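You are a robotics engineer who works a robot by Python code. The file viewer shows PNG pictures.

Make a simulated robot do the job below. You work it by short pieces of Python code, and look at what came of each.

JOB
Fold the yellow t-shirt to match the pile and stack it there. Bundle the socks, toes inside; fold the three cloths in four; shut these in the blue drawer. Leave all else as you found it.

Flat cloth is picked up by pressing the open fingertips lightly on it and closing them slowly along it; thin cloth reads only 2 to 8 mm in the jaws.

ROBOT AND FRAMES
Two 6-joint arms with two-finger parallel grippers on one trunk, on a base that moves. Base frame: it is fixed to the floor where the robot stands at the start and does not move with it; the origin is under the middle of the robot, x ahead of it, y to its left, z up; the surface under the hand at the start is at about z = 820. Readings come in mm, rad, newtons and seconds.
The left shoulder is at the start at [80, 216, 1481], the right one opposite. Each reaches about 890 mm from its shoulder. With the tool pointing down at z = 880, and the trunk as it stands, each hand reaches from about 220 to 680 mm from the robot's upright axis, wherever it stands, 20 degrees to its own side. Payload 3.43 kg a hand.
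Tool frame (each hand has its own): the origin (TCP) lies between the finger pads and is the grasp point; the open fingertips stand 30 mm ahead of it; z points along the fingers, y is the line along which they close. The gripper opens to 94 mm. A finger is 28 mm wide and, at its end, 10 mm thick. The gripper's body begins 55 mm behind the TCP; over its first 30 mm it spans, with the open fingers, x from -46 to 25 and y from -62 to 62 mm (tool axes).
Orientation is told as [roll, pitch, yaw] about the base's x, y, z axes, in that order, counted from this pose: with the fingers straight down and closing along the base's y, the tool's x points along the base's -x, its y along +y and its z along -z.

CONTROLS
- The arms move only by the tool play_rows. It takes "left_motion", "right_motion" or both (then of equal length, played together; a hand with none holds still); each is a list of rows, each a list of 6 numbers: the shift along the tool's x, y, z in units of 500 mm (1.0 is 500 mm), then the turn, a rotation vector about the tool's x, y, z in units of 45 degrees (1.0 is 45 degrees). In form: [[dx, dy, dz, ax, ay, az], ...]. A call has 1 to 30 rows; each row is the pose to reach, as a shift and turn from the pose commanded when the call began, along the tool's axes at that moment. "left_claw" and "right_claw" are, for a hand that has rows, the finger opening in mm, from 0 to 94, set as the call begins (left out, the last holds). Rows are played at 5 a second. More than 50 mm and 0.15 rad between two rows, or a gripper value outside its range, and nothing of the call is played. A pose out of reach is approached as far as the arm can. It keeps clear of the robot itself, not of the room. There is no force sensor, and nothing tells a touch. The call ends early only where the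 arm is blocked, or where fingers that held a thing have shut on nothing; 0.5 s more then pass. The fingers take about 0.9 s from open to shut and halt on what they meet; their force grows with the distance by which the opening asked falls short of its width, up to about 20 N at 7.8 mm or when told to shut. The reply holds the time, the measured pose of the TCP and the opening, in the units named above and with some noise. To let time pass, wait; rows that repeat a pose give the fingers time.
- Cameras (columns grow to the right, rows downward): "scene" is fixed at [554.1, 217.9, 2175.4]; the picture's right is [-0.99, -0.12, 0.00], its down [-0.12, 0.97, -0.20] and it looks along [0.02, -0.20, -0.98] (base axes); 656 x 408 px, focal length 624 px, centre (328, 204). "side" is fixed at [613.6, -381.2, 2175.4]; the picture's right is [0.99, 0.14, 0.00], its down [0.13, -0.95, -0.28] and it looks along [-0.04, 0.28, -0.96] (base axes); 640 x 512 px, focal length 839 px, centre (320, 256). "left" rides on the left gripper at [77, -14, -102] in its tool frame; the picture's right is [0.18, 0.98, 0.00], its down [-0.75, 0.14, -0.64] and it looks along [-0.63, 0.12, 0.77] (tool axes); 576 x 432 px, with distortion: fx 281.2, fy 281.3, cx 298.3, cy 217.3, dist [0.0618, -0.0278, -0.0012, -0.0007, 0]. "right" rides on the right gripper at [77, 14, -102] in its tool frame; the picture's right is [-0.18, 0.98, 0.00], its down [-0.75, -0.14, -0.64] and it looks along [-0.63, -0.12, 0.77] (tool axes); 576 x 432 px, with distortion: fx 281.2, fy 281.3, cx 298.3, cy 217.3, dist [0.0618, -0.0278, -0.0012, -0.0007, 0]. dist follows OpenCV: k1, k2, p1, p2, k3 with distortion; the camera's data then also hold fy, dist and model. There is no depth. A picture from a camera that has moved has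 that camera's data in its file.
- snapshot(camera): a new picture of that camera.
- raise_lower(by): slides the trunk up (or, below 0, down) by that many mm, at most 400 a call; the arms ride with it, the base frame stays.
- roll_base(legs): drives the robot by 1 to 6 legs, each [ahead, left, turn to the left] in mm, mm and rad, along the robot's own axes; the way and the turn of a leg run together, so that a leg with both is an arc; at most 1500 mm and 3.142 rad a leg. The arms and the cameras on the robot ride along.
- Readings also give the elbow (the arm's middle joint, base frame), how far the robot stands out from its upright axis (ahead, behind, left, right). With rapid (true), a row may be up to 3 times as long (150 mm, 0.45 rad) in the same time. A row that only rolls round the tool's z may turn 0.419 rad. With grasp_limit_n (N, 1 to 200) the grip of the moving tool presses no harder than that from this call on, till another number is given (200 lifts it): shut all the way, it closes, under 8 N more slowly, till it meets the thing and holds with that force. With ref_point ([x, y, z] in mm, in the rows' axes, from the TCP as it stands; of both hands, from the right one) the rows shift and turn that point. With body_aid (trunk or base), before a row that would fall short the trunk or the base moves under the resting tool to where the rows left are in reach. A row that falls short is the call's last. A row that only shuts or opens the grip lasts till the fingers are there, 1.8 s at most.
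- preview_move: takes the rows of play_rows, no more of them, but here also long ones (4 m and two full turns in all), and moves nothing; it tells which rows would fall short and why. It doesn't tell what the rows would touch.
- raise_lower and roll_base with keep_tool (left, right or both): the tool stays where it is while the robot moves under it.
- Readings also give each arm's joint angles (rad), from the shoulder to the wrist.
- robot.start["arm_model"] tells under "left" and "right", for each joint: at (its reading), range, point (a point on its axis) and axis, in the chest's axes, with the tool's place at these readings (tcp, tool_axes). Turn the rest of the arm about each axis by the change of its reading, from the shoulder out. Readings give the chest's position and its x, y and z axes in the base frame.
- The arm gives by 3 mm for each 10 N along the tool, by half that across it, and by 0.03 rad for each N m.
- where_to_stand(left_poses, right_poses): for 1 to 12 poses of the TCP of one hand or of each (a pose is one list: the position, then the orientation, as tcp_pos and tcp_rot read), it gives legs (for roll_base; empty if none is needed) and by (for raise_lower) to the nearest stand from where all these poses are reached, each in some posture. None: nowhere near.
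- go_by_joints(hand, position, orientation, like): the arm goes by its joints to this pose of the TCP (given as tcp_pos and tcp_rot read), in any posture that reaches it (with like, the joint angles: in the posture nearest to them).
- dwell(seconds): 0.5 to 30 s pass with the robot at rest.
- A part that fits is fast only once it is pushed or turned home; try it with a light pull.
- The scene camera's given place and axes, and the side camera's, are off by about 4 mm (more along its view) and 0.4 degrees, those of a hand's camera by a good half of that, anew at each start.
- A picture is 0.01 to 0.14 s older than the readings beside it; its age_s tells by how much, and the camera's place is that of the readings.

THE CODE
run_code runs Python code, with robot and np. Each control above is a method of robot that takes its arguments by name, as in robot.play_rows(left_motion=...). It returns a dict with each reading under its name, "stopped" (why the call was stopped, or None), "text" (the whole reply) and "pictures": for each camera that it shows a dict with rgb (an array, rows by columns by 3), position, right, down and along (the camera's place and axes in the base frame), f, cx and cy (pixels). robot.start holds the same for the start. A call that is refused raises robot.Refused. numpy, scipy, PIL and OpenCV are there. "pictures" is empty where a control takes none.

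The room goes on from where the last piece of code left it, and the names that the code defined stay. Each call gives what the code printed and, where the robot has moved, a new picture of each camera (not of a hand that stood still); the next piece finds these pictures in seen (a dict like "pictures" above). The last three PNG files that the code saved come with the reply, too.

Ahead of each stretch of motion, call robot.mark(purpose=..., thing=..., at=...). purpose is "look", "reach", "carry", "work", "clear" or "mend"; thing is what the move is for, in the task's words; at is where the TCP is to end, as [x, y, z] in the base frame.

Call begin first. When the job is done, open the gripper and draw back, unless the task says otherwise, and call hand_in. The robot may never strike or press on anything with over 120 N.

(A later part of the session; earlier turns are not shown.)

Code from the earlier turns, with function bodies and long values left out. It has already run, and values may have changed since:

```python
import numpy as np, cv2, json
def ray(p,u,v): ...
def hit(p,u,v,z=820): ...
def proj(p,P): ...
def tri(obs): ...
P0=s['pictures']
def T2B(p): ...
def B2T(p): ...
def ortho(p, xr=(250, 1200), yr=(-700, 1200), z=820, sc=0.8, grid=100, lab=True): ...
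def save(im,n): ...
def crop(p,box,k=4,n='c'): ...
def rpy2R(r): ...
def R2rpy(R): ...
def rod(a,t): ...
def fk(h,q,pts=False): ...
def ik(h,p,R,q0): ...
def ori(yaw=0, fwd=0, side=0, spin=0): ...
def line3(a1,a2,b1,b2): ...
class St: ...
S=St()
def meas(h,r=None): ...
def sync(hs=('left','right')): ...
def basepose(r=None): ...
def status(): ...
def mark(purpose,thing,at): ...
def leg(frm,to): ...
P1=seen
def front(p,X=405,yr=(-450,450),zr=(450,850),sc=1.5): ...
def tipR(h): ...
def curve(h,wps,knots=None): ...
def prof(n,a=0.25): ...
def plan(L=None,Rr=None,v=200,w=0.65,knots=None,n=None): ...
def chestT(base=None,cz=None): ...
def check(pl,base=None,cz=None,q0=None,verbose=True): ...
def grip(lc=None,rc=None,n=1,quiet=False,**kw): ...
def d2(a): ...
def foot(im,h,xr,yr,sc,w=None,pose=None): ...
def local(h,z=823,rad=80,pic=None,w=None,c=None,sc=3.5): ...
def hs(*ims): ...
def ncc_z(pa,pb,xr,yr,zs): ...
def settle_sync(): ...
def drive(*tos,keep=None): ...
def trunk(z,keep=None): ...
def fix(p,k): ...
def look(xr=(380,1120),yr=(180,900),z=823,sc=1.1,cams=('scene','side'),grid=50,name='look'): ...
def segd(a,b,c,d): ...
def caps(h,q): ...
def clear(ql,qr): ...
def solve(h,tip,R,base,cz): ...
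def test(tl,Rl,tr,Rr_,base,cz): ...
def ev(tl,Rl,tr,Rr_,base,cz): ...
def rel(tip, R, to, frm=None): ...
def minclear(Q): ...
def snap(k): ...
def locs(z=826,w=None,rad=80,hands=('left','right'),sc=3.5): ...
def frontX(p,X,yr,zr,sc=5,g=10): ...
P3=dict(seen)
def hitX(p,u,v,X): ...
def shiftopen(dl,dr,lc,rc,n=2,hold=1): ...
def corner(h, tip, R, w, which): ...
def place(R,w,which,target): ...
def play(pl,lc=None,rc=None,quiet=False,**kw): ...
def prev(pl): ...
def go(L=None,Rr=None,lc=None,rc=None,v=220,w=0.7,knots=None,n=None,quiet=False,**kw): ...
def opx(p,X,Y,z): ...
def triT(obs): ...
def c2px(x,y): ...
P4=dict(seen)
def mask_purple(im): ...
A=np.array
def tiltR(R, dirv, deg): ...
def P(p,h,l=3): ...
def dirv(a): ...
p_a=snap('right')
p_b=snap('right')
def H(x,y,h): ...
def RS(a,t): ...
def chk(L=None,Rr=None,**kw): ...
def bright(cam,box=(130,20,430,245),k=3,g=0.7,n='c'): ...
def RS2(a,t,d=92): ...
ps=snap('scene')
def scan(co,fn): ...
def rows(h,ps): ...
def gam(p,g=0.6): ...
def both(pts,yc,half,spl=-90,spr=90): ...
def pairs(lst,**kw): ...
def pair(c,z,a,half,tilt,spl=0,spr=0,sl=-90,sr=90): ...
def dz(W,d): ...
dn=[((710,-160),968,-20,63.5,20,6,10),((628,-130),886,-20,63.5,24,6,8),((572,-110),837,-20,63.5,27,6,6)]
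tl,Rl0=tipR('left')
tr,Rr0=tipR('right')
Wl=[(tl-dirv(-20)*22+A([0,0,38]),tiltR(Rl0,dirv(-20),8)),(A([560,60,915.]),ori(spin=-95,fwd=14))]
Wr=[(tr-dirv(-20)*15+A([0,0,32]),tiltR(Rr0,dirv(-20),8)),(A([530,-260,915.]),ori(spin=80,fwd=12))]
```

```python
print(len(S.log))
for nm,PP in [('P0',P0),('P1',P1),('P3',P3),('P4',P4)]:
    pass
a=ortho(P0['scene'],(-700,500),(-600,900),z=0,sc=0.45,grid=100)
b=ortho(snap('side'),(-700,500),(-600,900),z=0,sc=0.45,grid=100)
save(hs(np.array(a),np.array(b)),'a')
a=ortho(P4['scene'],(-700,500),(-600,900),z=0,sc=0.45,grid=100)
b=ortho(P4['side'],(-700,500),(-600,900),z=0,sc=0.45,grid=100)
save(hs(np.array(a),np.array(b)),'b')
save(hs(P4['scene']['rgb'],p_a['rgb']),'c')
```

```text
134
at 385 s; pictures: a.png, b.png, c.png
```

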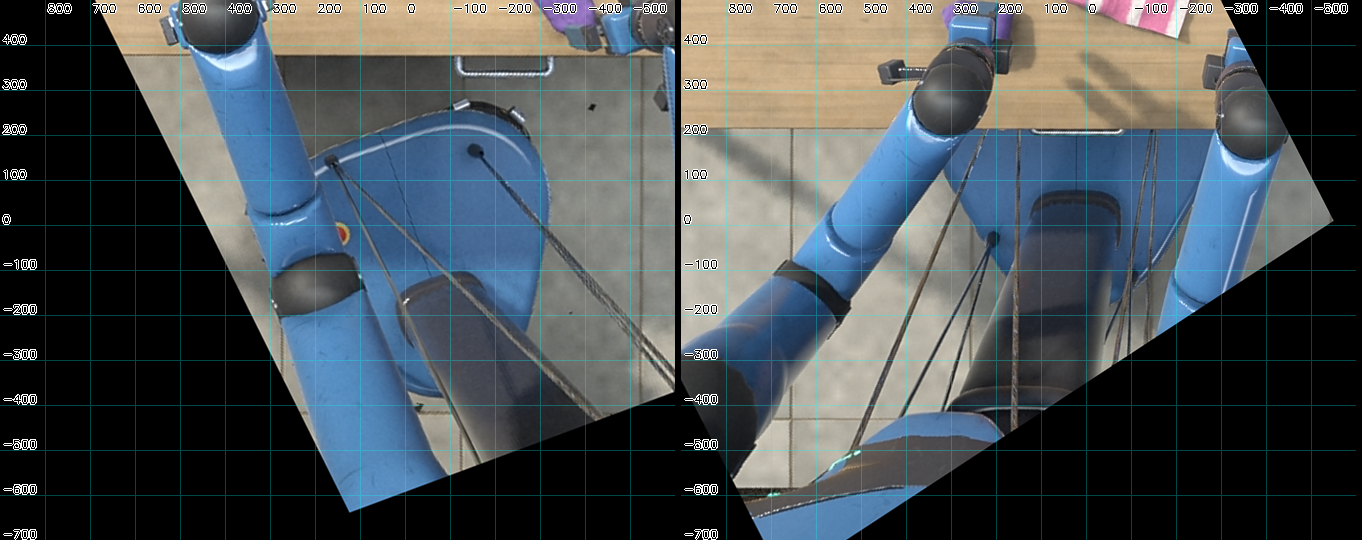

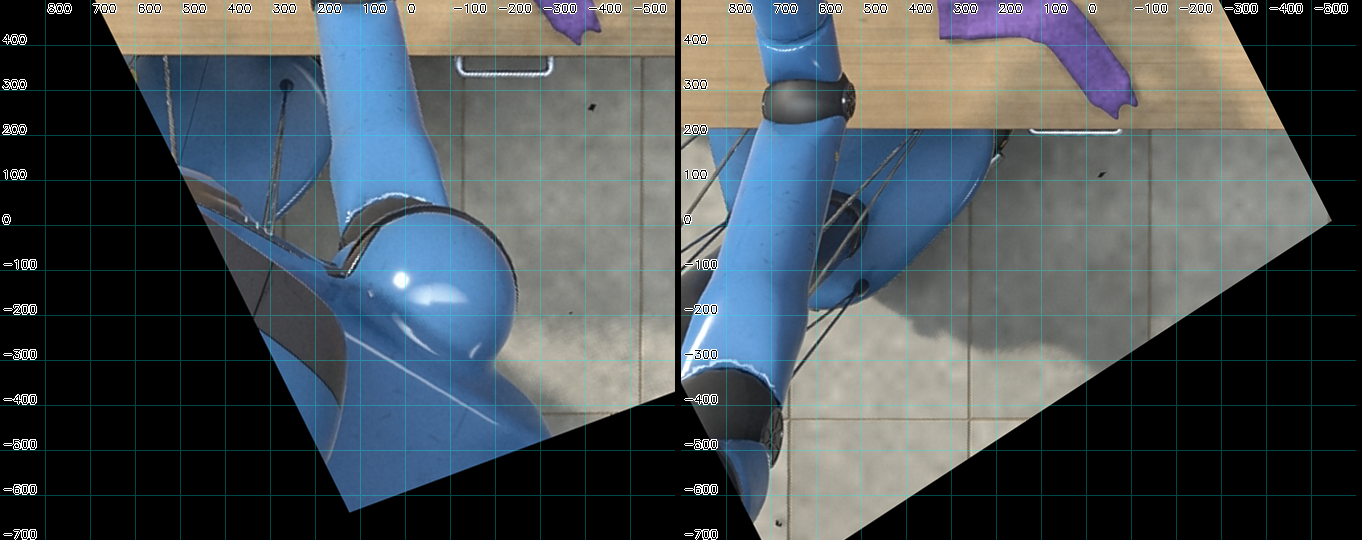

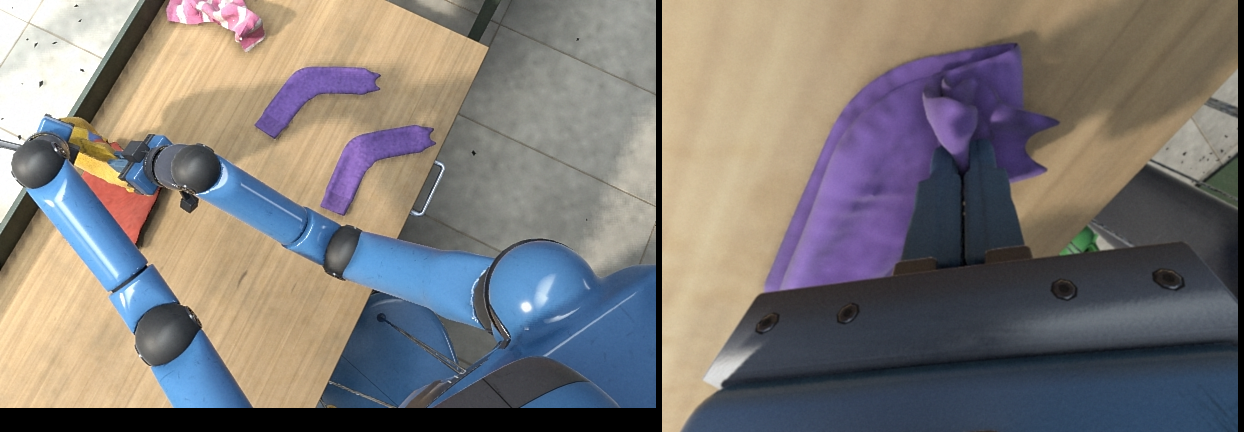

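```python
crop(ps,(596,348,656,408),10,'c')
crop(p_a,(390,200,470,280),8,'d')
crop(p_b,(440,190,520,270),8,'e')
for z in (0,150,300):
    print(z,B2T(hit(ps,645,398,z)),B2T(hit(p_a,420,243,z)),B2T(hit(p_b,475,232,z)))
print(triT([(ps,650,395),(p_a,420,243)]))
```

```text
0 [-602.97  102.52    0.  ] [-882.55  215.37    0.  ] [-658.79  206.19    0.  ]
150 [-530.79  121.64  150.  ] [-651.36  174.16  150.  ] [-476.59  162.46  150.  ]
300 [-458.6   140.75  300.  ] [-420.17  132.96  300.  ] [-294.38  118.73  300.  ]
(array([-478.79,  132.65,  267.76]), array([11.3, 11.3]))
at 385 s; pictures: c.png, d.png, e.png
```

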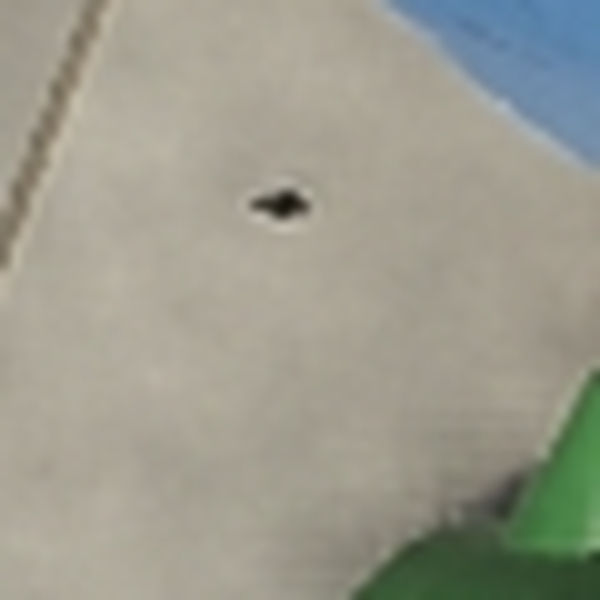

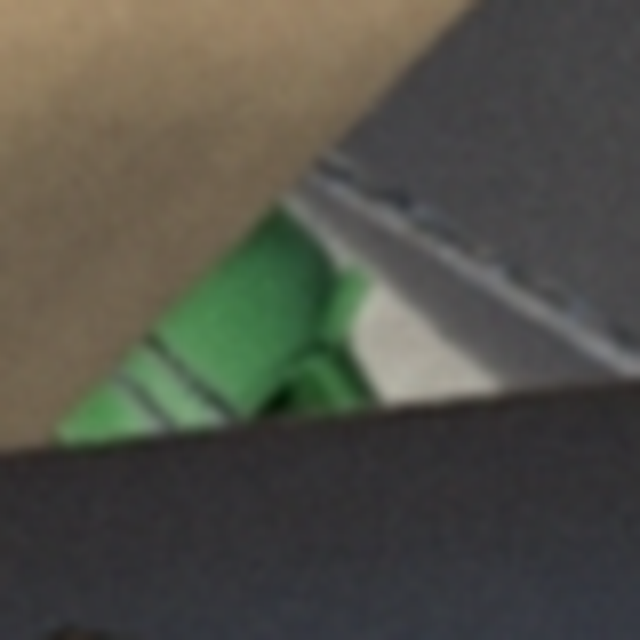

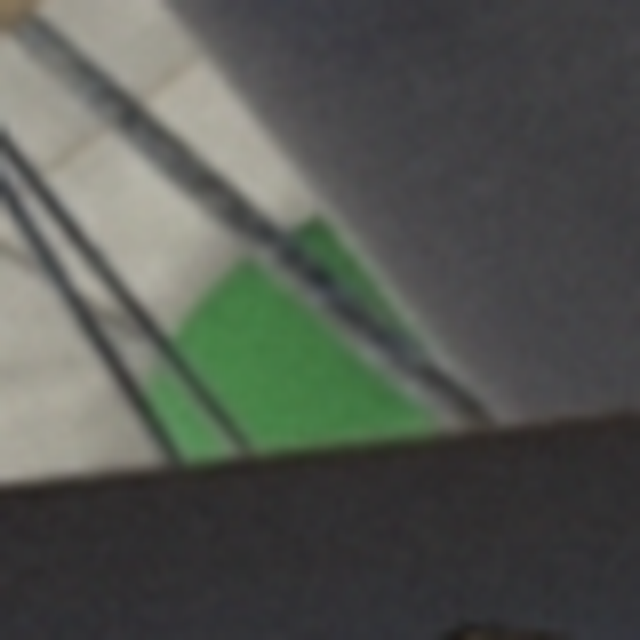

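```python
for u,v in [(458.8,238.8),(463,230),(471,222.5),(480,217)]: print('hand',B2T(hit(p_b,u,v,0)))
for u,v in [(631,407.9),(637,402.5),(643,400.5),(648,396)]: print('scene',B2T(hit(ps,u,v,0)))
for z in (50,120,200): print('spout',z,B2T(hit(ps,656,385,z)),B2T(hit(ps,647,402,z)))
print(S.r['stands out'],S.r['trunk travel left (down, up)'])
fp=P1['right']
save(np.array(frontX(fp,403,(-400,350),(560,860),sc=1.6,g=50)),'f')
```

```text
hand [-635.94  277.49   -0.  ]
hand [-601.49  230.02    0.  ]
hand [-590.04  180.23    0.  ]
hand [-593.45  137.3    -0.  ]
scene [-572.34  153.12    0.  ]
scene [-584.13  127.99    0.  ]
scene [-599.82  113.04    0.  ]
scene [-609.7   92.     0. ]
spout 50 [-596.79   54.29   50.  ] [-589.19  117.78   50.  ]
spout 120 [-562.51   65.01  120.  ] [-555.17  126.41  120.  ]
spout 200 [-523.34   77.26  200.  ] [-516.28  136.27  200.  ]
[370.0, 350.0, 370.0, 370.0] [-746.0, 94.0]
at 385 s; pictures: f.png
```

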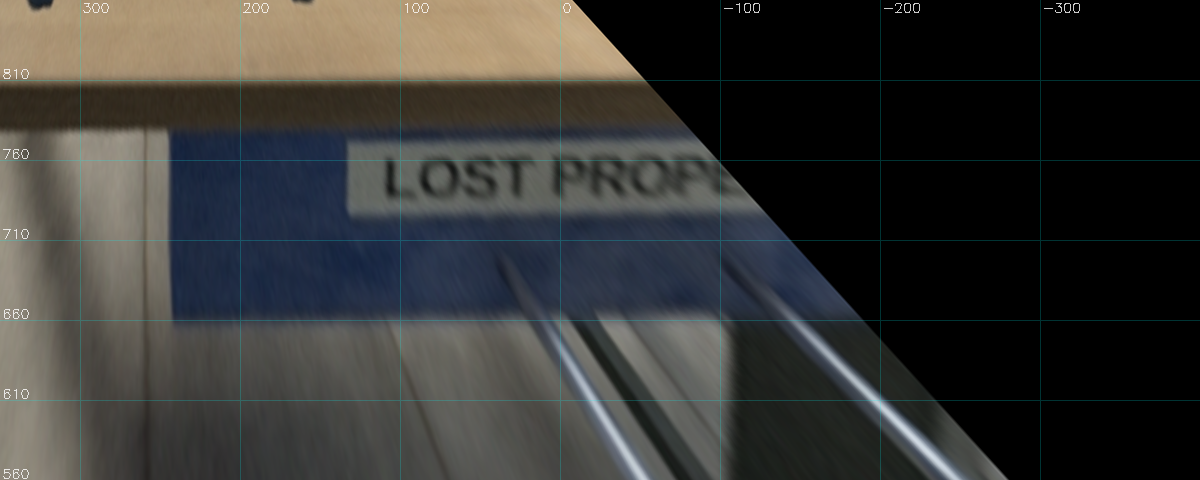

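```python
print(triT([(P0['scene'],413,211),(P0['scene'],413,211)]) if False else '')
s4=P4['scene']; d4=P4['side']
crop(s4,(400,150,460,225),8,'c')
crop(P1['right'],(0,50,230,160),4,'d')
crop(P0['right'],(250,0,500,60),4,'e')
for base in [(60,470,-35),(60,470,-25),(100,470,-35)]:
  for cz in (1414,1330):
    for f,sp in [(50,90),(50,-90),(75,90),(75,-90)]:
        o=[]
        for X in (380,250,110):
            q,e=solve('right',A([X,-34,690.]),ori(fwd=f,spin=sp),base,cz); o.append((round(float(e)),np.round(q[[0,1,3,4,5,6]],1).tolist()))
        print(base,cz,f,sp,o)
```

```text
(60, 470, -35) 1414 50 90 [(0, [0.3, 0.2, 0.6, -1.9, 0.7, -0.3]), (0, [0.7, 0.0, 0.9, -2.1, 1.0, -0.4]), (0, [1.2, 0.0, 0.9, 0.9, -1.4, 2.5])]
(60, 470, -35) 1414 50 -90 [(0, [0.3, 0.2, 0.6, 1.2, -0.7, -0.3]), (0, [0.7, 0.0, 0.9, 1.1, -1.0, -0.4]), (0, [1.2, 0.0, 0.9, 0.9, -1.4, -0.6])]
(60, 470, -35) 1414 75 90 [(39, [0.4, 0.4, 0.2, -1.3, 0.9, -1.0]), (27, [0.9, 0.3, 0.2, -1.6, 1.2, -1.0]), (33, [1.3, 0.3, 0.2, -2.0, 1.4, -1.1])]
(60, 470, -35) 1414 75 -90 [(39, [0.4, 0.4, 0.2, 1.9, -0.9, -1.0]), (27, [0.9, 0.3, 0.2, 1.5, -1.2, -1.0]), (33, [1.3, 0.3, 0.2, 1.1, -1.4, -1.1])]
(60, 470, -35) 1330 50 90 [(0, [0.3, 0.0, 1.2, 0.9, -0.9, -3.0]), (8, [0.7, -0.1, 1.4, 1.0, -1.2, 3.0]), (0, [1.2, -0.1, 1.4, 0.8, -1.6, 2.8])]
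(60, 470, -35) 1330 50 -90 [(0, [0.3, 0.0, 1.2, 0.9, -0.9, 0.2]), (0, [0.7, -0.1, 1.4, 0.9, -1.2, -0.1]), (0, [1.2, -0.1, 1.4, 0.8, -1.6, -0.4])]
(60, 470, -35) 1330 75 90 [(0, [0.5, 0.2, 0.7, -1.5, 1.0, -0.6]), (0, [0.9, 0.0, 0.9, -1.7, 1.4, -0.6]), (0, [1.4, 0.1, 0.8, -2.0, 1.7, -0.7])]
(60, 470, -35) 1330 75 -90 [(0, [0.5, 0.2, 0.7, 1.7, -1.0, -0.6]), (0, [0.9, 0.0, 0.9, 1.4, -1.4, -0.6]), (0, [1.4, 0.1, 0.8, 1.1, -1.7, -0.7])]
(60, 470, -25) 1414 50 90 [(0, [0.6, 0.1, 0.8, -2.0, 0.8, -0.3]), (0, [1.0, -0.0, 1.0, -2.1, 1.1, -0.4]), (0, [1.5, 0.1, 0.9, 0.8, -1.4, 2.4])]
(60, 470, -25) 1414 50 -90 [(0, [0.6, 0.1, 0.8, 1.2, -0.8, -0.3]), (0, [1.0, -0.0, 1.0, 1.0, -1.1, -0.4]), (0, [1.5, 0.1, 0.9, 0.8, -1.4, -0.7])]
(60, 470, -25) 1414 75 90 [(31, [0.7, 0.3, 0.2, -1.4, 1.0, -1.0]), (24, [1.2, 0.3, 0.2, -1.8, 1.3, -1.0]), (36, [1.7, 0.3, 0.2, -2.2, 1.5, -1.1])]
(60, 470, -25) 1414 75 -90 [(32, [0.7, 0.3, 0.2, 1.8, -1.0, -1.0]), (24, [1.2, 0.3, 0.2, 1.4, -1.3, -1.0]), (36, [1.7, 0.3, 0.2, 1.0, -1.5, -1.1])]
(60, 470, -25) 1330 50 90 [(3, [0.6, -0.0, 1.3, 0.9, -1.0, -3.0]), (0, [1.0, -0.2, 1.4, 0.9, -1.3, 3.0]), (0, [1.5, -0.1, 1.4, 0.8, -1.7, 2.7])]
(60, 470, -25) 1330 50 -90 [(0, [0.6, -0.0, 1.3, 0.9, -1.0, 0.1]), (0, [1.0, -0.2, 1.4, 0.9, -1.3, -0.2]), (0, [1.5, -0.1, 1.4, 0.8, -1.7, -0.5])]
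(60, 470, -25) 1330 75 90 [(0, [0.7, 0.1, 0.8, -1.6, 1.1, -0.6]), (0, [1.2, 0.0, 0.9, -1.8, 1.5, -0.6]), (0, [1.7, 0.2, 0.7, -2.1, 1.8, -0.8])]
(60, 470, -25) 1330 75 -90 [(0, [0.7, 0.1, 0.8, 1.6, -1.1, -0.6]), (0, [1.2, 0.0, 0.9, 1.3, -1.5, -0.6]), (0, [1.7, 0.2, 0.7, 1.0, -1.8, -0.8])]
(100, 470, -35) 1414 50 90 [(0, [0.4, 0.2, 0.8, -2.0, 0.8, -0.3]), (0, [0.9, 0.0, 0.9, -2.1, 1.1, -0.4]), (0, [1.3, 0.1, 0.9, 0.8, -1.4, 2.4])]
(100, 470, -35) 1414 50 -90 [(0, [0.4, 0.2, 0.8, 1.2, -0.8, -0.3]), (0, [0.9, 0.0, 0.9, 1.0, -1.1, -0.4]), (0, [1.3, 0.1, 0.9, 0.8, -1.4, -0.7])]
(100, 470, -35) 1414 75 90 [(33, [0.6, 0.3, 0.2, -1.4, 1.0, -1.0]), (26, [1.0, 0.3, 0.2, -1.8, 1.3, -1.0]), (38, [1.5, 0.3, 0.2, -2.1, 1.5, -1.1])]
(100, 470, -35) 1414 75 -90 [(33, [0.6, 0.3, 0.2, 1.8, -1.0, -1.0]), (26, [1.0, 0.3, 0.2, 1.4, -1.3, -1.0]), (38, [1.5, 0.3, 0.2, 1.0, -1.5, -1.1])]
(100, 470, -35) 1330 50 90 [(4, [0.4, -0.0, 1.3, 0.9, -1.0, -3.0]), (0, [0.9, -0.1, 1.4, 0.9, -1.3, 3.0]), (0, [1.3, -0.1, 1.4, 0.8, -1.7, 2.7])]
(100, 470, -35) 1330 50 -90 [(0, [0.4, -0.0, 1.3, 0.9, -1.0, 0.1]), (0, [0.9, -0.1, 1.4, 0.9, -1.3, -0.2]), (0, [1.3, -0.1, 1.4, 0.8, -1.7, -0.5])]
(100, 470, -35) 1330 75 90 [(0, [0.6, 0.1, 0.8, -1.6, 1.1, -0.6]), (0, [1.0, 0.0, 0.9, -1.8, 1.5, -0.6]), (0, [1.5, 0.2, 0.7, -2.1, 1.8, -0.8])]
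(100, 470, -35) 1330 75 -90 [(0, [0.6, 0.1, 0.8, 1.6, -1.1, -0.6]), (0, [1.0, 0.0, 0.9, 1.3, -1.5, -0.6]), (0, [1.5, 0.2, 0.7, 1.0, -1.8, -0.8])]
at 385 s; pictures: c.png, d.png, e.png
```

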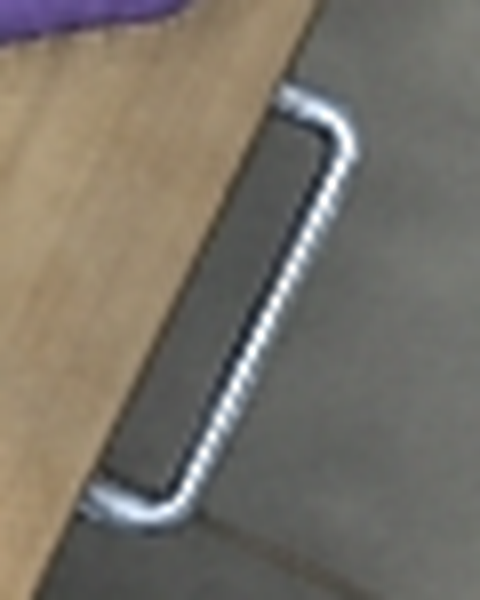

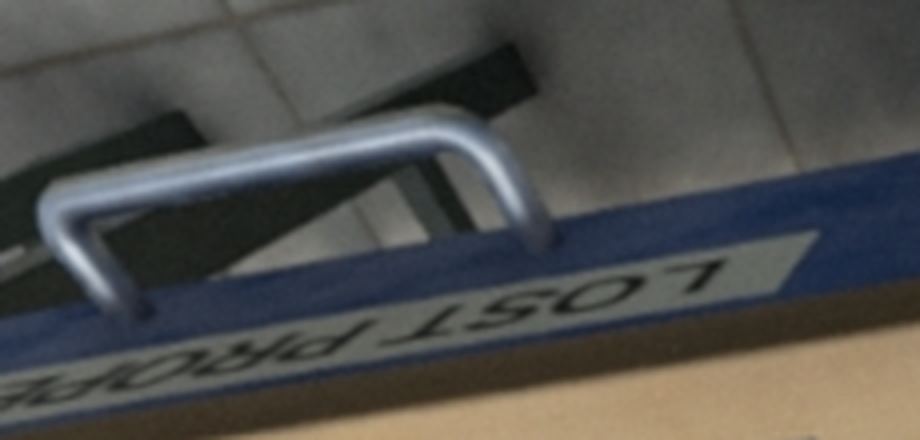

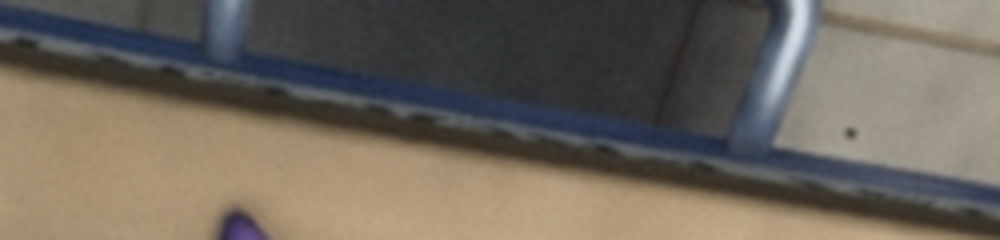

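```python
print(triT([(P1['right'],113,81.5),(s4,421.9,213.75)]))
print(triT([(P1['right'],15,101),(s4,443.1,168.1)]))
print('roots',triT([(P1['right'],134,110),(P0['right'],250+750/4,150/4)]),triT([(P1['right'],33,128),(P0['right'],250+225/4,55/4)]))
print(B2T(np.array(P1['right']['position'])))
```

```text
(array([368.65,  38.93, 708.77]), array([4.6, 4.6]))
(array([369.42, -85.6 , 709.48]), array([4.5, 4.5]))
roots (array([398.95,  37.35, 701.46]), array([0.4, 0.4])) (array([ 399.67, -102.76,  698.65]), array([0.6, 0.6]))
[ 310.64  259.03 1056.8 ]
at 385 s; pictures: none, as the robot has not moved
```

```python
RH=ori(fwd=55,spin=-90)
for X in (335,378,250,100):
    print(np.round(solve('right',A([X,-34,692.]),RH,(80,465,-32),1414)[0],2),round(float(solve('right',A([X,-34,692.]),RH,(80,465,-32),1414)[1]),1))
mark('reach','blue drawer (handle)',(310,-34,742))
drive((80,465,-32))
tr,Rr0=tipR('right'); print(tr)
Wr=[(A([235,45,860.]),ori(spin=0,fwd=22)),(A([275,-5,785.]),ori(spin=-48,fwd=42)),(A([330,-34,726.]),RH)]
chk(None,Wr,v=200)
```

```text
[ 0.63  0.1   0.    0.78  1.25 -0.93 -0.46] 0.0
[ 0.51  0.17  0.    0.68  1.34 -0.83 -0.46] 0.0
[ 0.92  0.03  0.    0.87  1.11 -1.15 -0.54] 0.0
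[ 1.44  0.13  0.    0.75  0.85 -1.46 -0.8 ] 0.0
t 388.9 stopped None base [ 84.5 465.3 -32.2] chest z 1414.5
  left tip [405.95 335.41 915.26] err [0.07 0.69 0.08] roterr [-0.04  0.   -0.  ] w 35.6 q [-0.64 -0.24  0.    2.21 -0.14 -1.77 -1.06]
  right tip [210.55  81.15 915.65] err [0.06 0.68 0.28] roterr [-0.04  0.   -0.  ] w 24.0 q [ 0.23 -0.44  0.    2.37  0.05 -1.72 -1.61]
[210.49  80.49 915.37]
left n 24 maxerr 0.0 bad [] 
   qmin [-0.64 -0.24  0.    2.21 -0.14 -1.78 -1.06] qmax [-0.64 -0.24  0.    2.21 -0.14 -1.78 -1.06] maxstep 0.00
right n 24 maxerr 0.0 bad [] 
   qmin [ 0.24 -0.44  0.    1.05  0.06 -1.71 -1.59] qmax [ 0.7  -0.    0.    2.36  1.14 -1.01 -0.29] maxstep 0.09
True (0, (np.float64(222.5334067995836), 'wrist', 'wrist'))
at 389 s; pictures: scene, right, left, side
```

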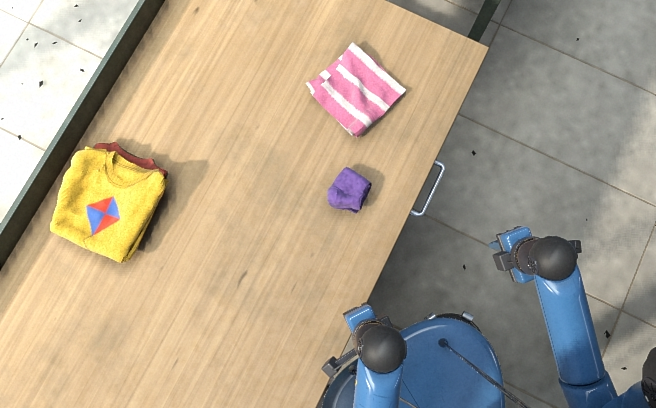

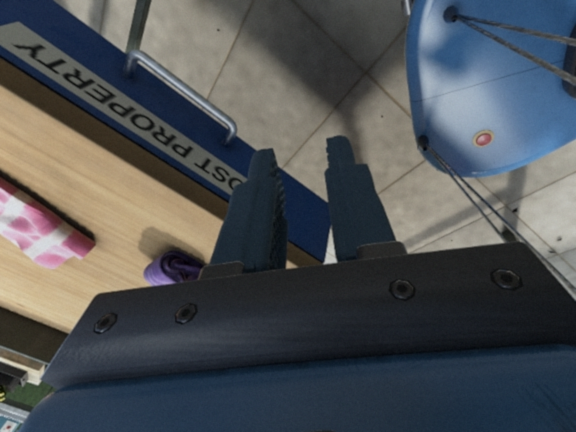

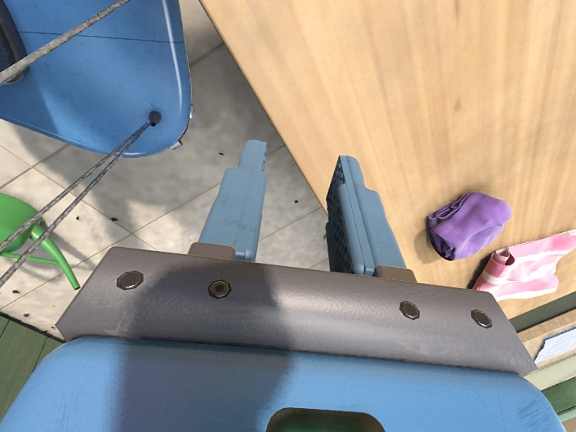

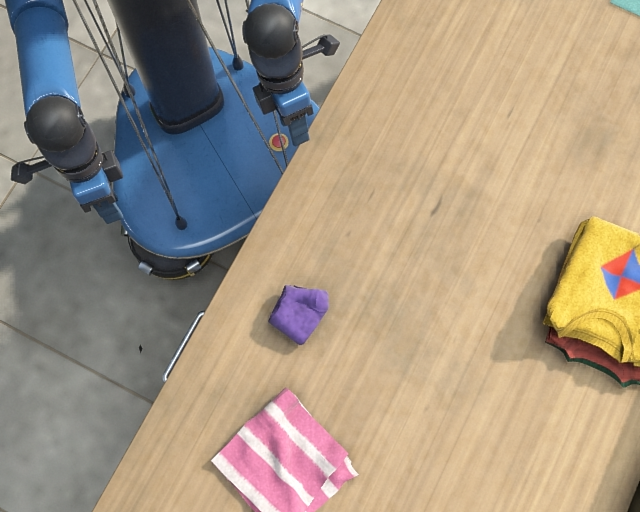

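```python
l_=snap('left'); r_=snap('right'); s_=snap('scene'); d_=snap('side')
crop(r_,(110,35,260,155),6,'c')
for z in (150,250,330): print('spout tip',z,B2T(hit(l_,76,287,z)))
print('spout root',triT([(l_,38,232),(ps,650,398)]))
for z in (690,700,710):
    print(z,'right cam bar',B2T(hit(r_,160,73,z)),B2T(hit(r_,205,104,z)),' scene',B2T(hit(s_,432.5,191,z)),' side',B2T(hit(d_,184,344,z)))
save(np.array(ortho(r_,(330,430),(-130,70),z=700,sc=4,grid=10)),'a')
```

```text
spout tip 150 [-668.03 -150.08  150.  ]
spout tip 250 [-546.66  -86.1   250.  ]
spout tip 330 [-449.56  -34.91  330.  ]
spout root (array([-569.22,   99.95,   93.42]), array([8., 8.]))
690 right cam bar [373.   -74.84 690.  ] [369.53 -13.08 690.  ]  scene [365.11 -35.16 690.  ]  side [366.66 -34.33 690.  ]
700 right cam bar [365.9  -71.27 700.  ] [362.53 -11.27 700.  ]  scene [365.64 -32.37 700.  ]  side [368.94 -35.19 700.  ]
710 right cam bar [358.8  -67.69 710.  ] [355.53  -9.47 710.  ]  scene [366.17 -29.57 710.  ]  side [371.22 -36.04 710.  ]
at 389 s; pictures: c.png, a.png
```

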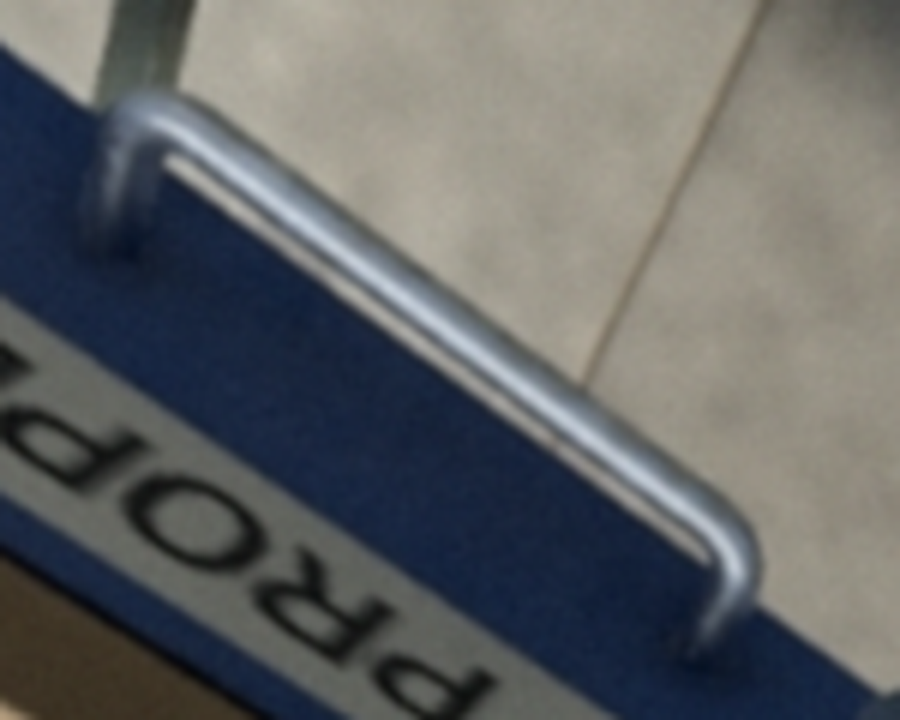

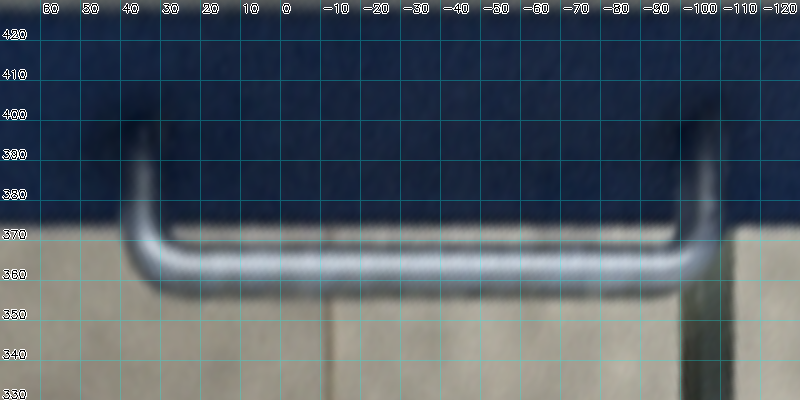

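```python
BAR=A([365.5,-35,696.]); zh=RH[:,2]
Wr=[(A([235,45,860.]),ori(spin=0,fwd=22)),(A([275,-5,780.]),ori(spin=-50,fwd=43)),(BAR-zh*45,RH),(BAR-zh*12,RH)]
mark('reach','blue drawer (handle)',BAR-zh*15)
go(None,Wr,rc=32,v=200,w=0.72)
bright('right',box=(160,40,460,265),k=3,g=0.6)
```

```text
right hand would fall short: row 7, 8, 9, 10, 11, 12, 13, 14, 15, 16, 17, 18, 19, 20 (row 7: the arm would meet the robot's body; short by 15.0 mm and 0.175 rad; another posture of the arm reaches the last pose; with body_aid the robot looks for a place from which the rows are in reach)
right n 23 maxerr 0.0 bad [] 
   qmin [ 0.24 -0.44  0.    0.84  0.06 -1.71 -1.59] qmax [ 0.72  0.09  0.    2.36  1.24 -0.91 -0.32] maxstep 0.11
Traceback (most recent call last):
  File "code176", line 5, in <module>
    go(None,Wr,rc=32,v=200,w=0.72)
    ~~^^^^^^^^^^^^^^^^^^^^^^^^^^^^
  File "code57", line 25, in go
    check(pl); raise Exception('not reachable')
               ^^^^^^^^^^^^^^^^^^^^^^^^^^^^^^^^
Exception: not reachable
at 389 s; pictures: scene, side
```

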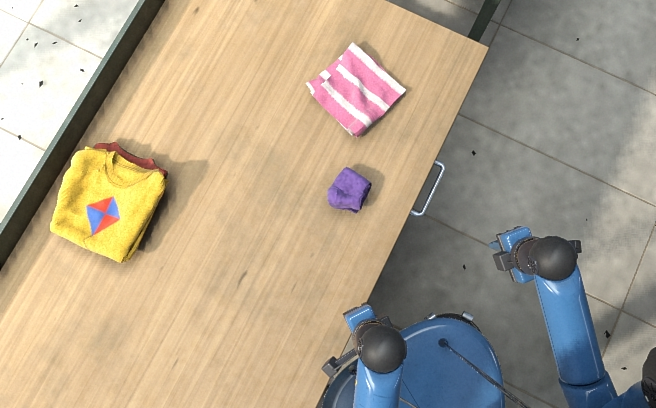

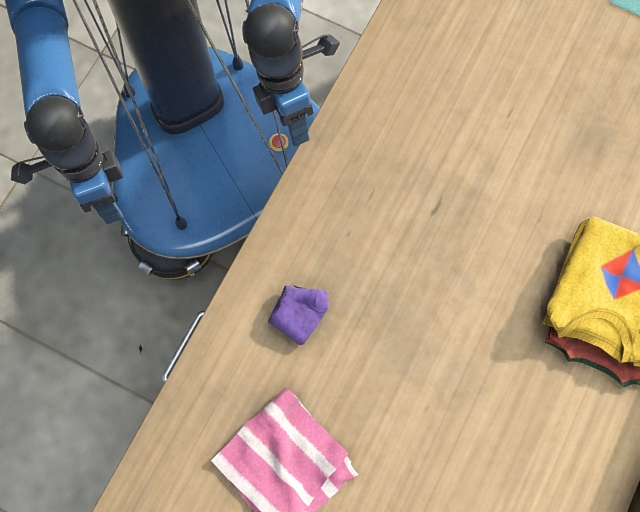

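```python
Wr=[(A([250,0,875.]),ori(spin=5,fwd=16)),(A([285,-34,790.]),ori(spin=-48,fwd=38)),(BAR-zh*45,RH),(BAR-zh*12,RH)]
go(None,Wr,rc=32,v=200,w=0.72)
bright('right',box=(160,40,460,265),k=3,g=0.6)
```

```text
t 393.9 stopped None base [ 84.5 465.2 -32.2] chest z 1414.5
  left tip [405.93 334.56 915.16] err [ 0.05 -0.16 -0.02] roterr [-0.04  0.   -0.  ] w 35.6 q [-0.64 -0.24  0.    2.21 -0.14 -1.77 -1.06]
  right tip [355.32 -35.35 703.29] err [-0.35 -0.27  0.41] roterr [-0.   -0.   -0.19] w 32.0 q [ 0.58  0.09  0.    0.84  1.24 -0.9  -0.38]
at 394 s; pictures: scene, right, side, c.png
```

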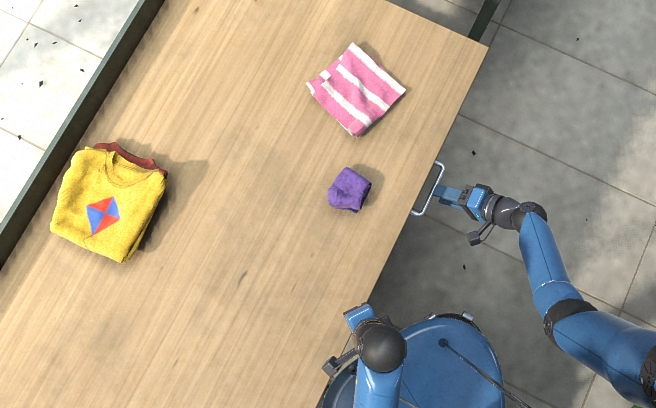

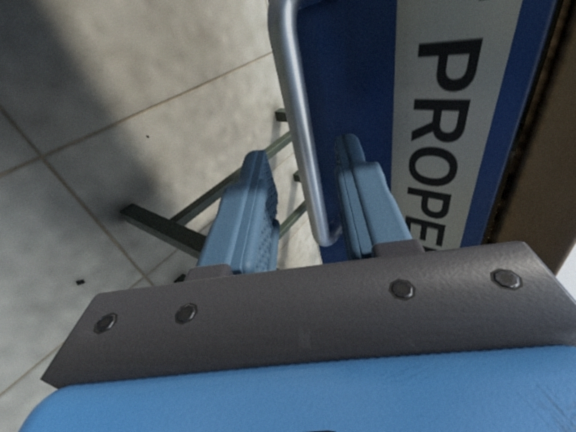

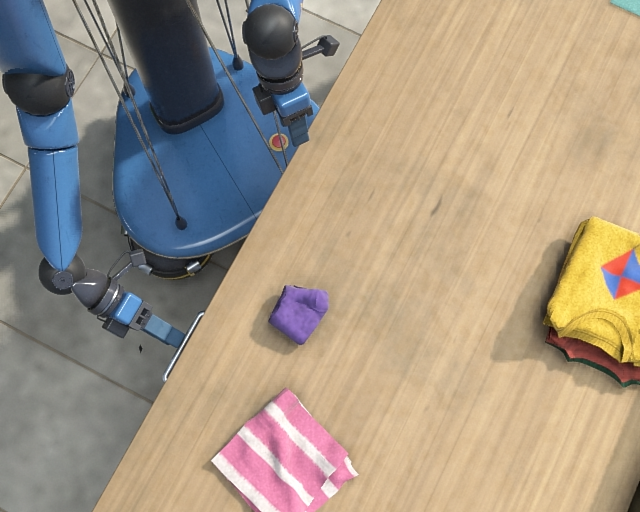

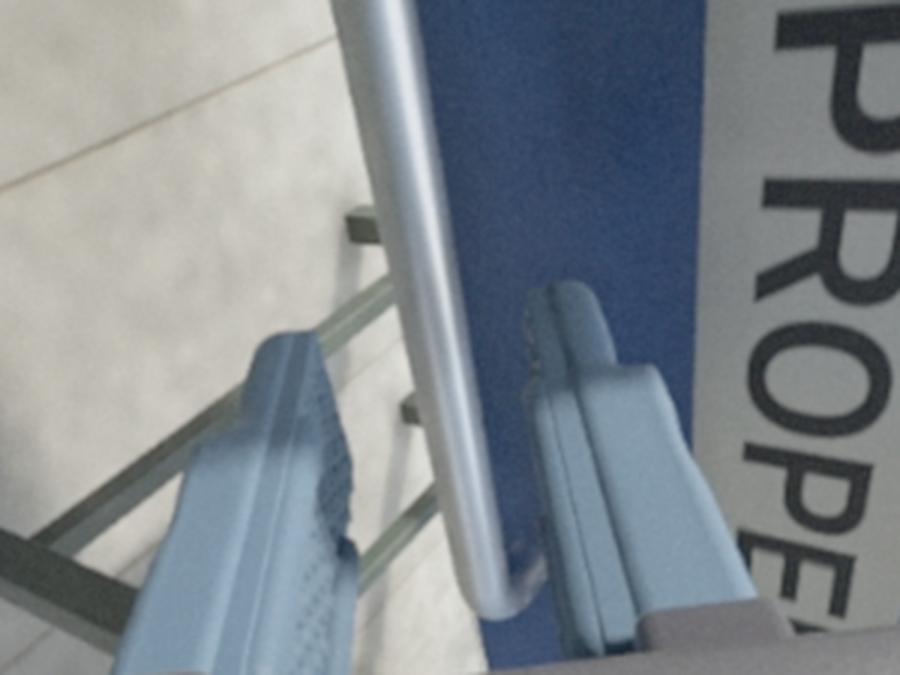

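```python
up_=A([np.cos(np.radians(55)),0,np.sin(np.radians(55))])
G=BAR+zh*16+up_*1.2
go(None,[(G,RH)],v=70)
grip(None,0,grasp_limit_n=200)
mark('work','blue drawer (pull it open)',G-zh*30-A([200,0,0]))
pl=plan(None,[(G-A([200,0,0]),RH)],v=100)
if prev(pl): play(pl)
```

```text
t 395.2 stopped None base [ 84.5 465.2 -32.2] chest z 1414.5
  left tip [405.93 334.56 915.16] err [ 0.05 -0.16 -0.02] roterr [-0.04  0.   -0.  ] w 35.6 q [-0.64 -0.24  0.    2.21 -0.14 -1.77 -1.06]
  right tip [378.81 -34.74 688.05] err [-0.46  0.34  0.29] roterr [ 0.    0.11 -0.19] w 32.0 q [ 0.51  0.19  0.    0.64  1.36 -0.82 -0.5 ]
t 395.9 stopped None base [ 84.5 465.2 -32.2] chest z 1414.6
  left tip [406.08 334.72 915.16] err [ 0.2  -0.   -0.02] roterr [-0.04  0.   -0.  ] w 35.6 q [-0.64 -0.24  0.    2.21 -0.14 -1.77 -1.06]
  right tip [379.28 -34.78 688.29] err [-0.01  0.29  0.49] roterr [-0.17 -0.   -0.02] w 12.0 q [ 0.51  0.19  0.    0.64  1.36 -0.82 -0.5 ]
t 398.7 stopped None base [ 84.5 465.2 -32.2] chest z 1414.6
  left tip [407.06 334.96 914.76] err [ 1.18  0.23 -0.42] roterr [-0.04  0.   -0.  ] w 35.6 q [-0.64 -0.24  0.    2.21 -0.14 -1.77 -1.06]
  right tip [183.86 -34.47 689.02] err [4.41 0.56 0.99] roterr [-0.23 -0.52  0.1 ] w 12.0 q [ 1.18  0.07  0.    0.81  1.   -1.31 -0.68]
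at 399 s; pictures: scene, right, side
```

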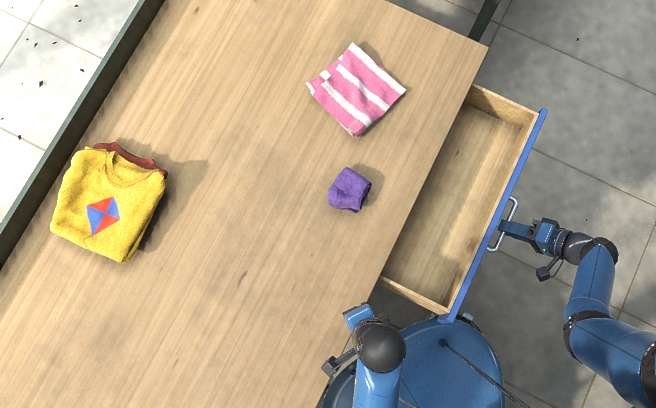

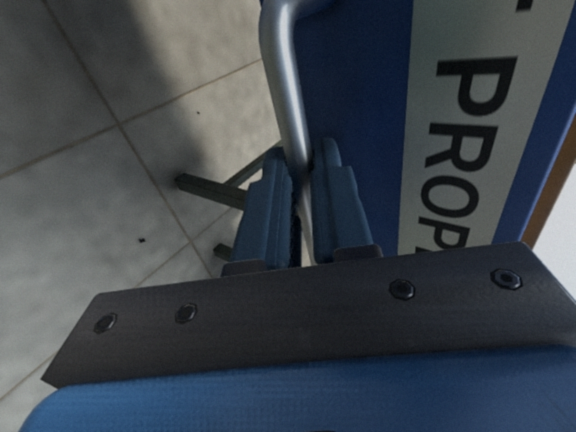

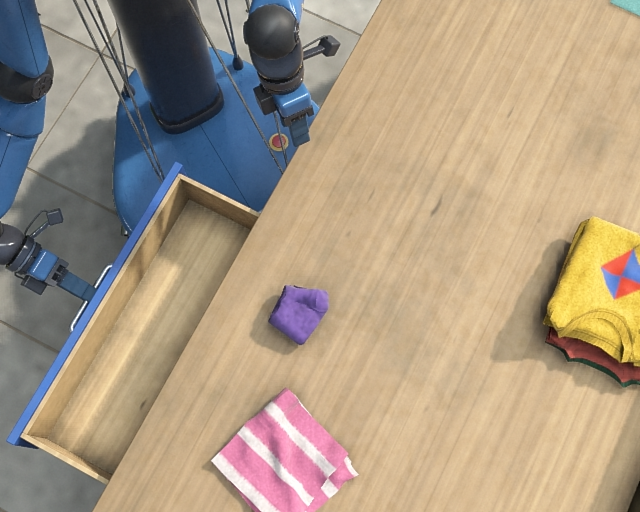

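```python
mark('work','blue drawer (pull it open)',G-zh*30-A([280,0,0]))
pl=plan(None,[(G-A([280,0,0]),RH)],v=55)
if prev(pl): play(pl)
look((60,480),(-360,330),z=770,sc=1.0,grid=50,name='a')
```

```text
t 400.9 stopped None base [ 84.5 465.2 -32.2] chest z 1414.5
  left tip [407.16 334.99 914.66] err [ 1.28  0.27 -0.52] roterr [-0.04  0.   -0.  ] w 35.6 q [-0.64 -0.24  0.    2.21 -0.14 -1.77 -1.06]
  right tip [104.99 -34.4  689.04] err [5.53 0.7  0.99] roterr [-0.29 -0.58 -0.02] w 12.0 q [ 1.44  0.15  0.    0.69  0.86 -1.45 -0.83]
at 401 s; pictures: scene, right, side, a.png
```

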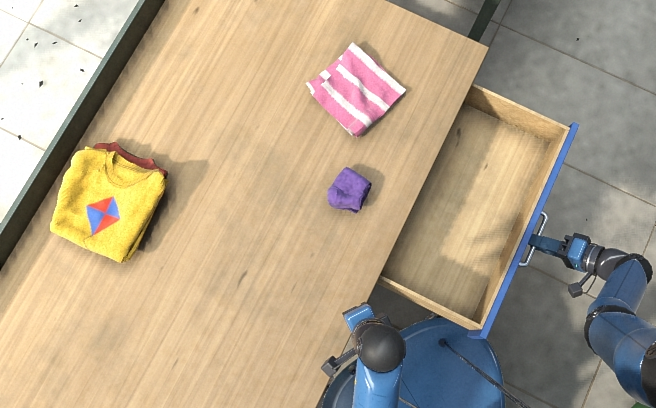

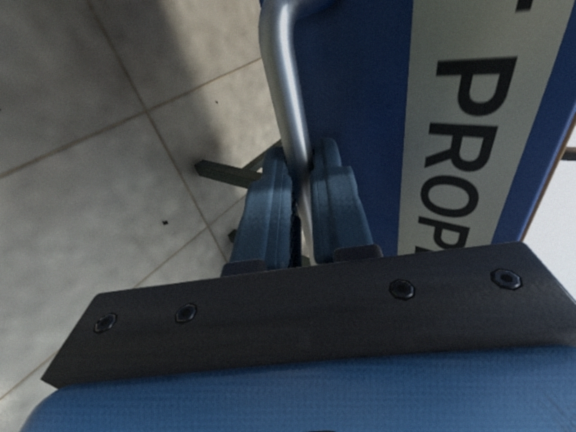

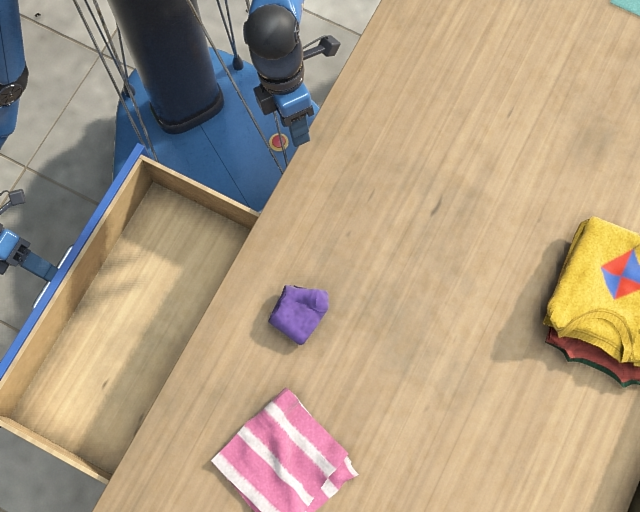

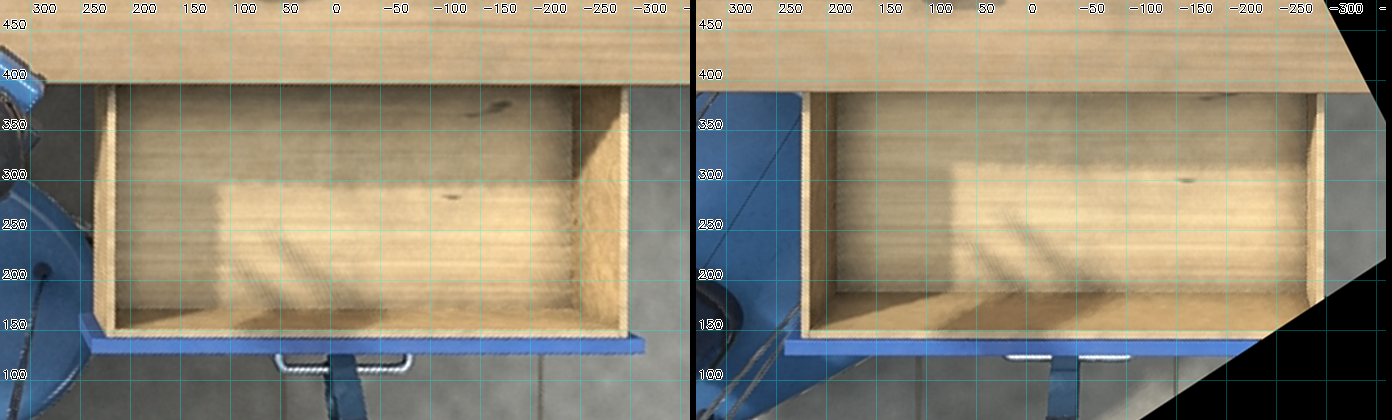

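```python
mark('clear','blue drawer (handle)',(240,90,950))
G2=G-A([274.5,0,0])
play(plan(None,[(G2,RH)],n=1),rc=34)
Wr=[(G2-zh*42,RH),(A([70,-45,810.]),ori(spin=-55,fwd=36)),(A([150,-10,895.]),ori(spin=0,fwd=16)),(A([255,60,915.]),ori(spin=58,fwd=6))]
pl=plan(None,Wr,v=220,w=0.72); check(pl)
if prev(pl):
    play(pl)
    mark('reach','red checked cloth',(590,800,945))
    drive((215,800,0))
```

```text
t 401.9 stopped None base [ 84.4 465.1 -32.2] chest z 1414.5
  left tip [406.12 334.63 915.16] err [ 0.24 -0.1  -0.02] roterr [-0.04  0.   -0.  ] w 35.6 q [-0.64 -0.24  0.    2.21 -0.14 -1.77 -1.06]
  right tip [104.73 -34.76 687.85] err [-0.03  0.25  0.09] roterr [ 0.    0.11 -0.02] w 33.6 q [ 1.43  0.14  0.    0.7   0.85 -1.44 -0.81]
right n 24 maxerr 0.0 bad [] 
   qmin [ 0.19 -0.26  0.    0.72  0.08 -1.91 -1.73] qmax [ 1.53  0.14  0.    2.22  0.83 -1.47 -0.78] maxstep 0.19
right hand would fall short: row 13, 14, 15, 16, 17, 18, 19, 20, 21, 22, 23, 24 (row 13: the arm would meet the robot's body; short by 4.0 mm and 0.017 rad; another posture of the arm reaches the last pose; with body_aid the robot looks for a place from which the rows are in reach)
at 402 s; pictures: scene, right, side
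```

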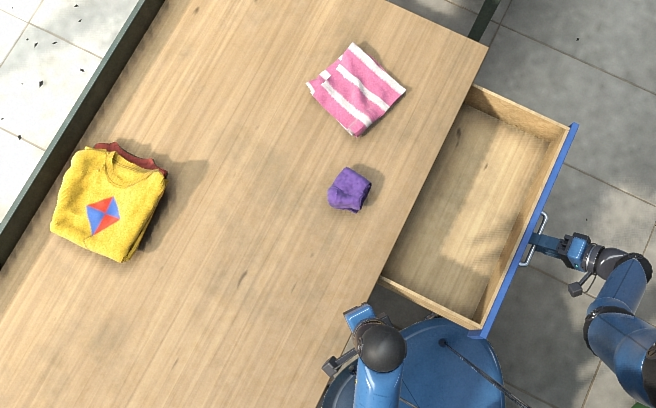

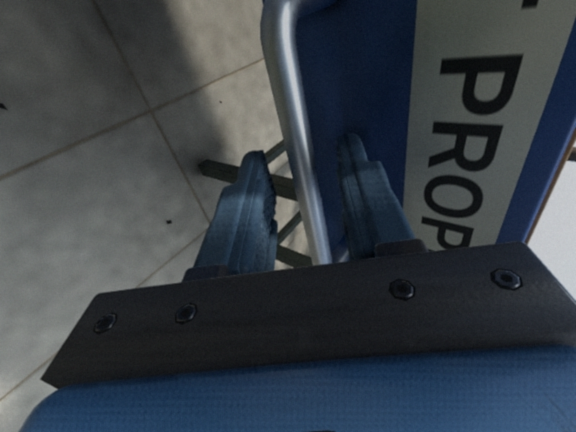

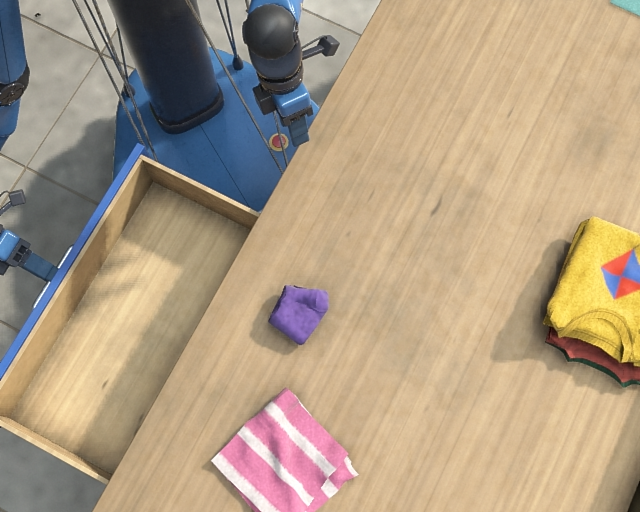

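```python
Wr=[(G2-zh*42,RH),(A([75,-80,810.]),ori(spin=-55,fwd=34)),(A([175,-70,895.]),ori(spin=0,fwd=13)),(A([300,30,915.]),ori(spin=58,fwd=6))]
pl=plan(None,Wr,v=220,w=0.72); check(pl)
if prev(pl):
    play(pl)
    mark('reach','red checked cloth',(630,545,945))
    drive((215,800,0))
```

```text
right n 25 maxerr 0.0 bad [] 
   qmin [ 0.16 -0.08  0.    0.72  0.07 -1.92 -1.71] qmax [ 1.53  0.14  0.    2.06  0.83 -1.47 -0.77] maxstep 0.18
t 407.3 stopped None base [ 84.5 465.2 -32.2] chest z 1414.5
  left tip [406.12 334.63 915.06] err [ 0.24 -0.1  -0.12] roterr [-0.04  0.   -0.  ] w 35.6 q [-0.64 -0.24  0.    2.21 -0.14 -1.77 -1.06]
  right tip [299.75  29.75 914.96] err [-0.21 -0.28 -0.04] roterr [ 0.09  0.07 -0.16] w 33.6 q [ 0.16 -0.06  0.    2.06  0.07 -1.92 -1.71]
t 410.3 stopped None base [215.5 799.4  -0.1] chest z 1414.5
  left tip [556.43 861.82 915.06] err [ 0.2   0.57 -0.11] roterr [-0.03  0.01 -0.  ] w 35.6 q [-0.64 -0.24  0.    2.21 -0.14 -1.77 -1.06]
  right tip [628.5  547.42 915.06] err [0.2  0.58 0.07] roterr [-0.03  0.01 -0.  ] w 33.6 q [ 0.16 -0.06  0.    2.06  0.07 -1.92 -1.7 ]
at 410 s; pictures: scene, right, left, side
```

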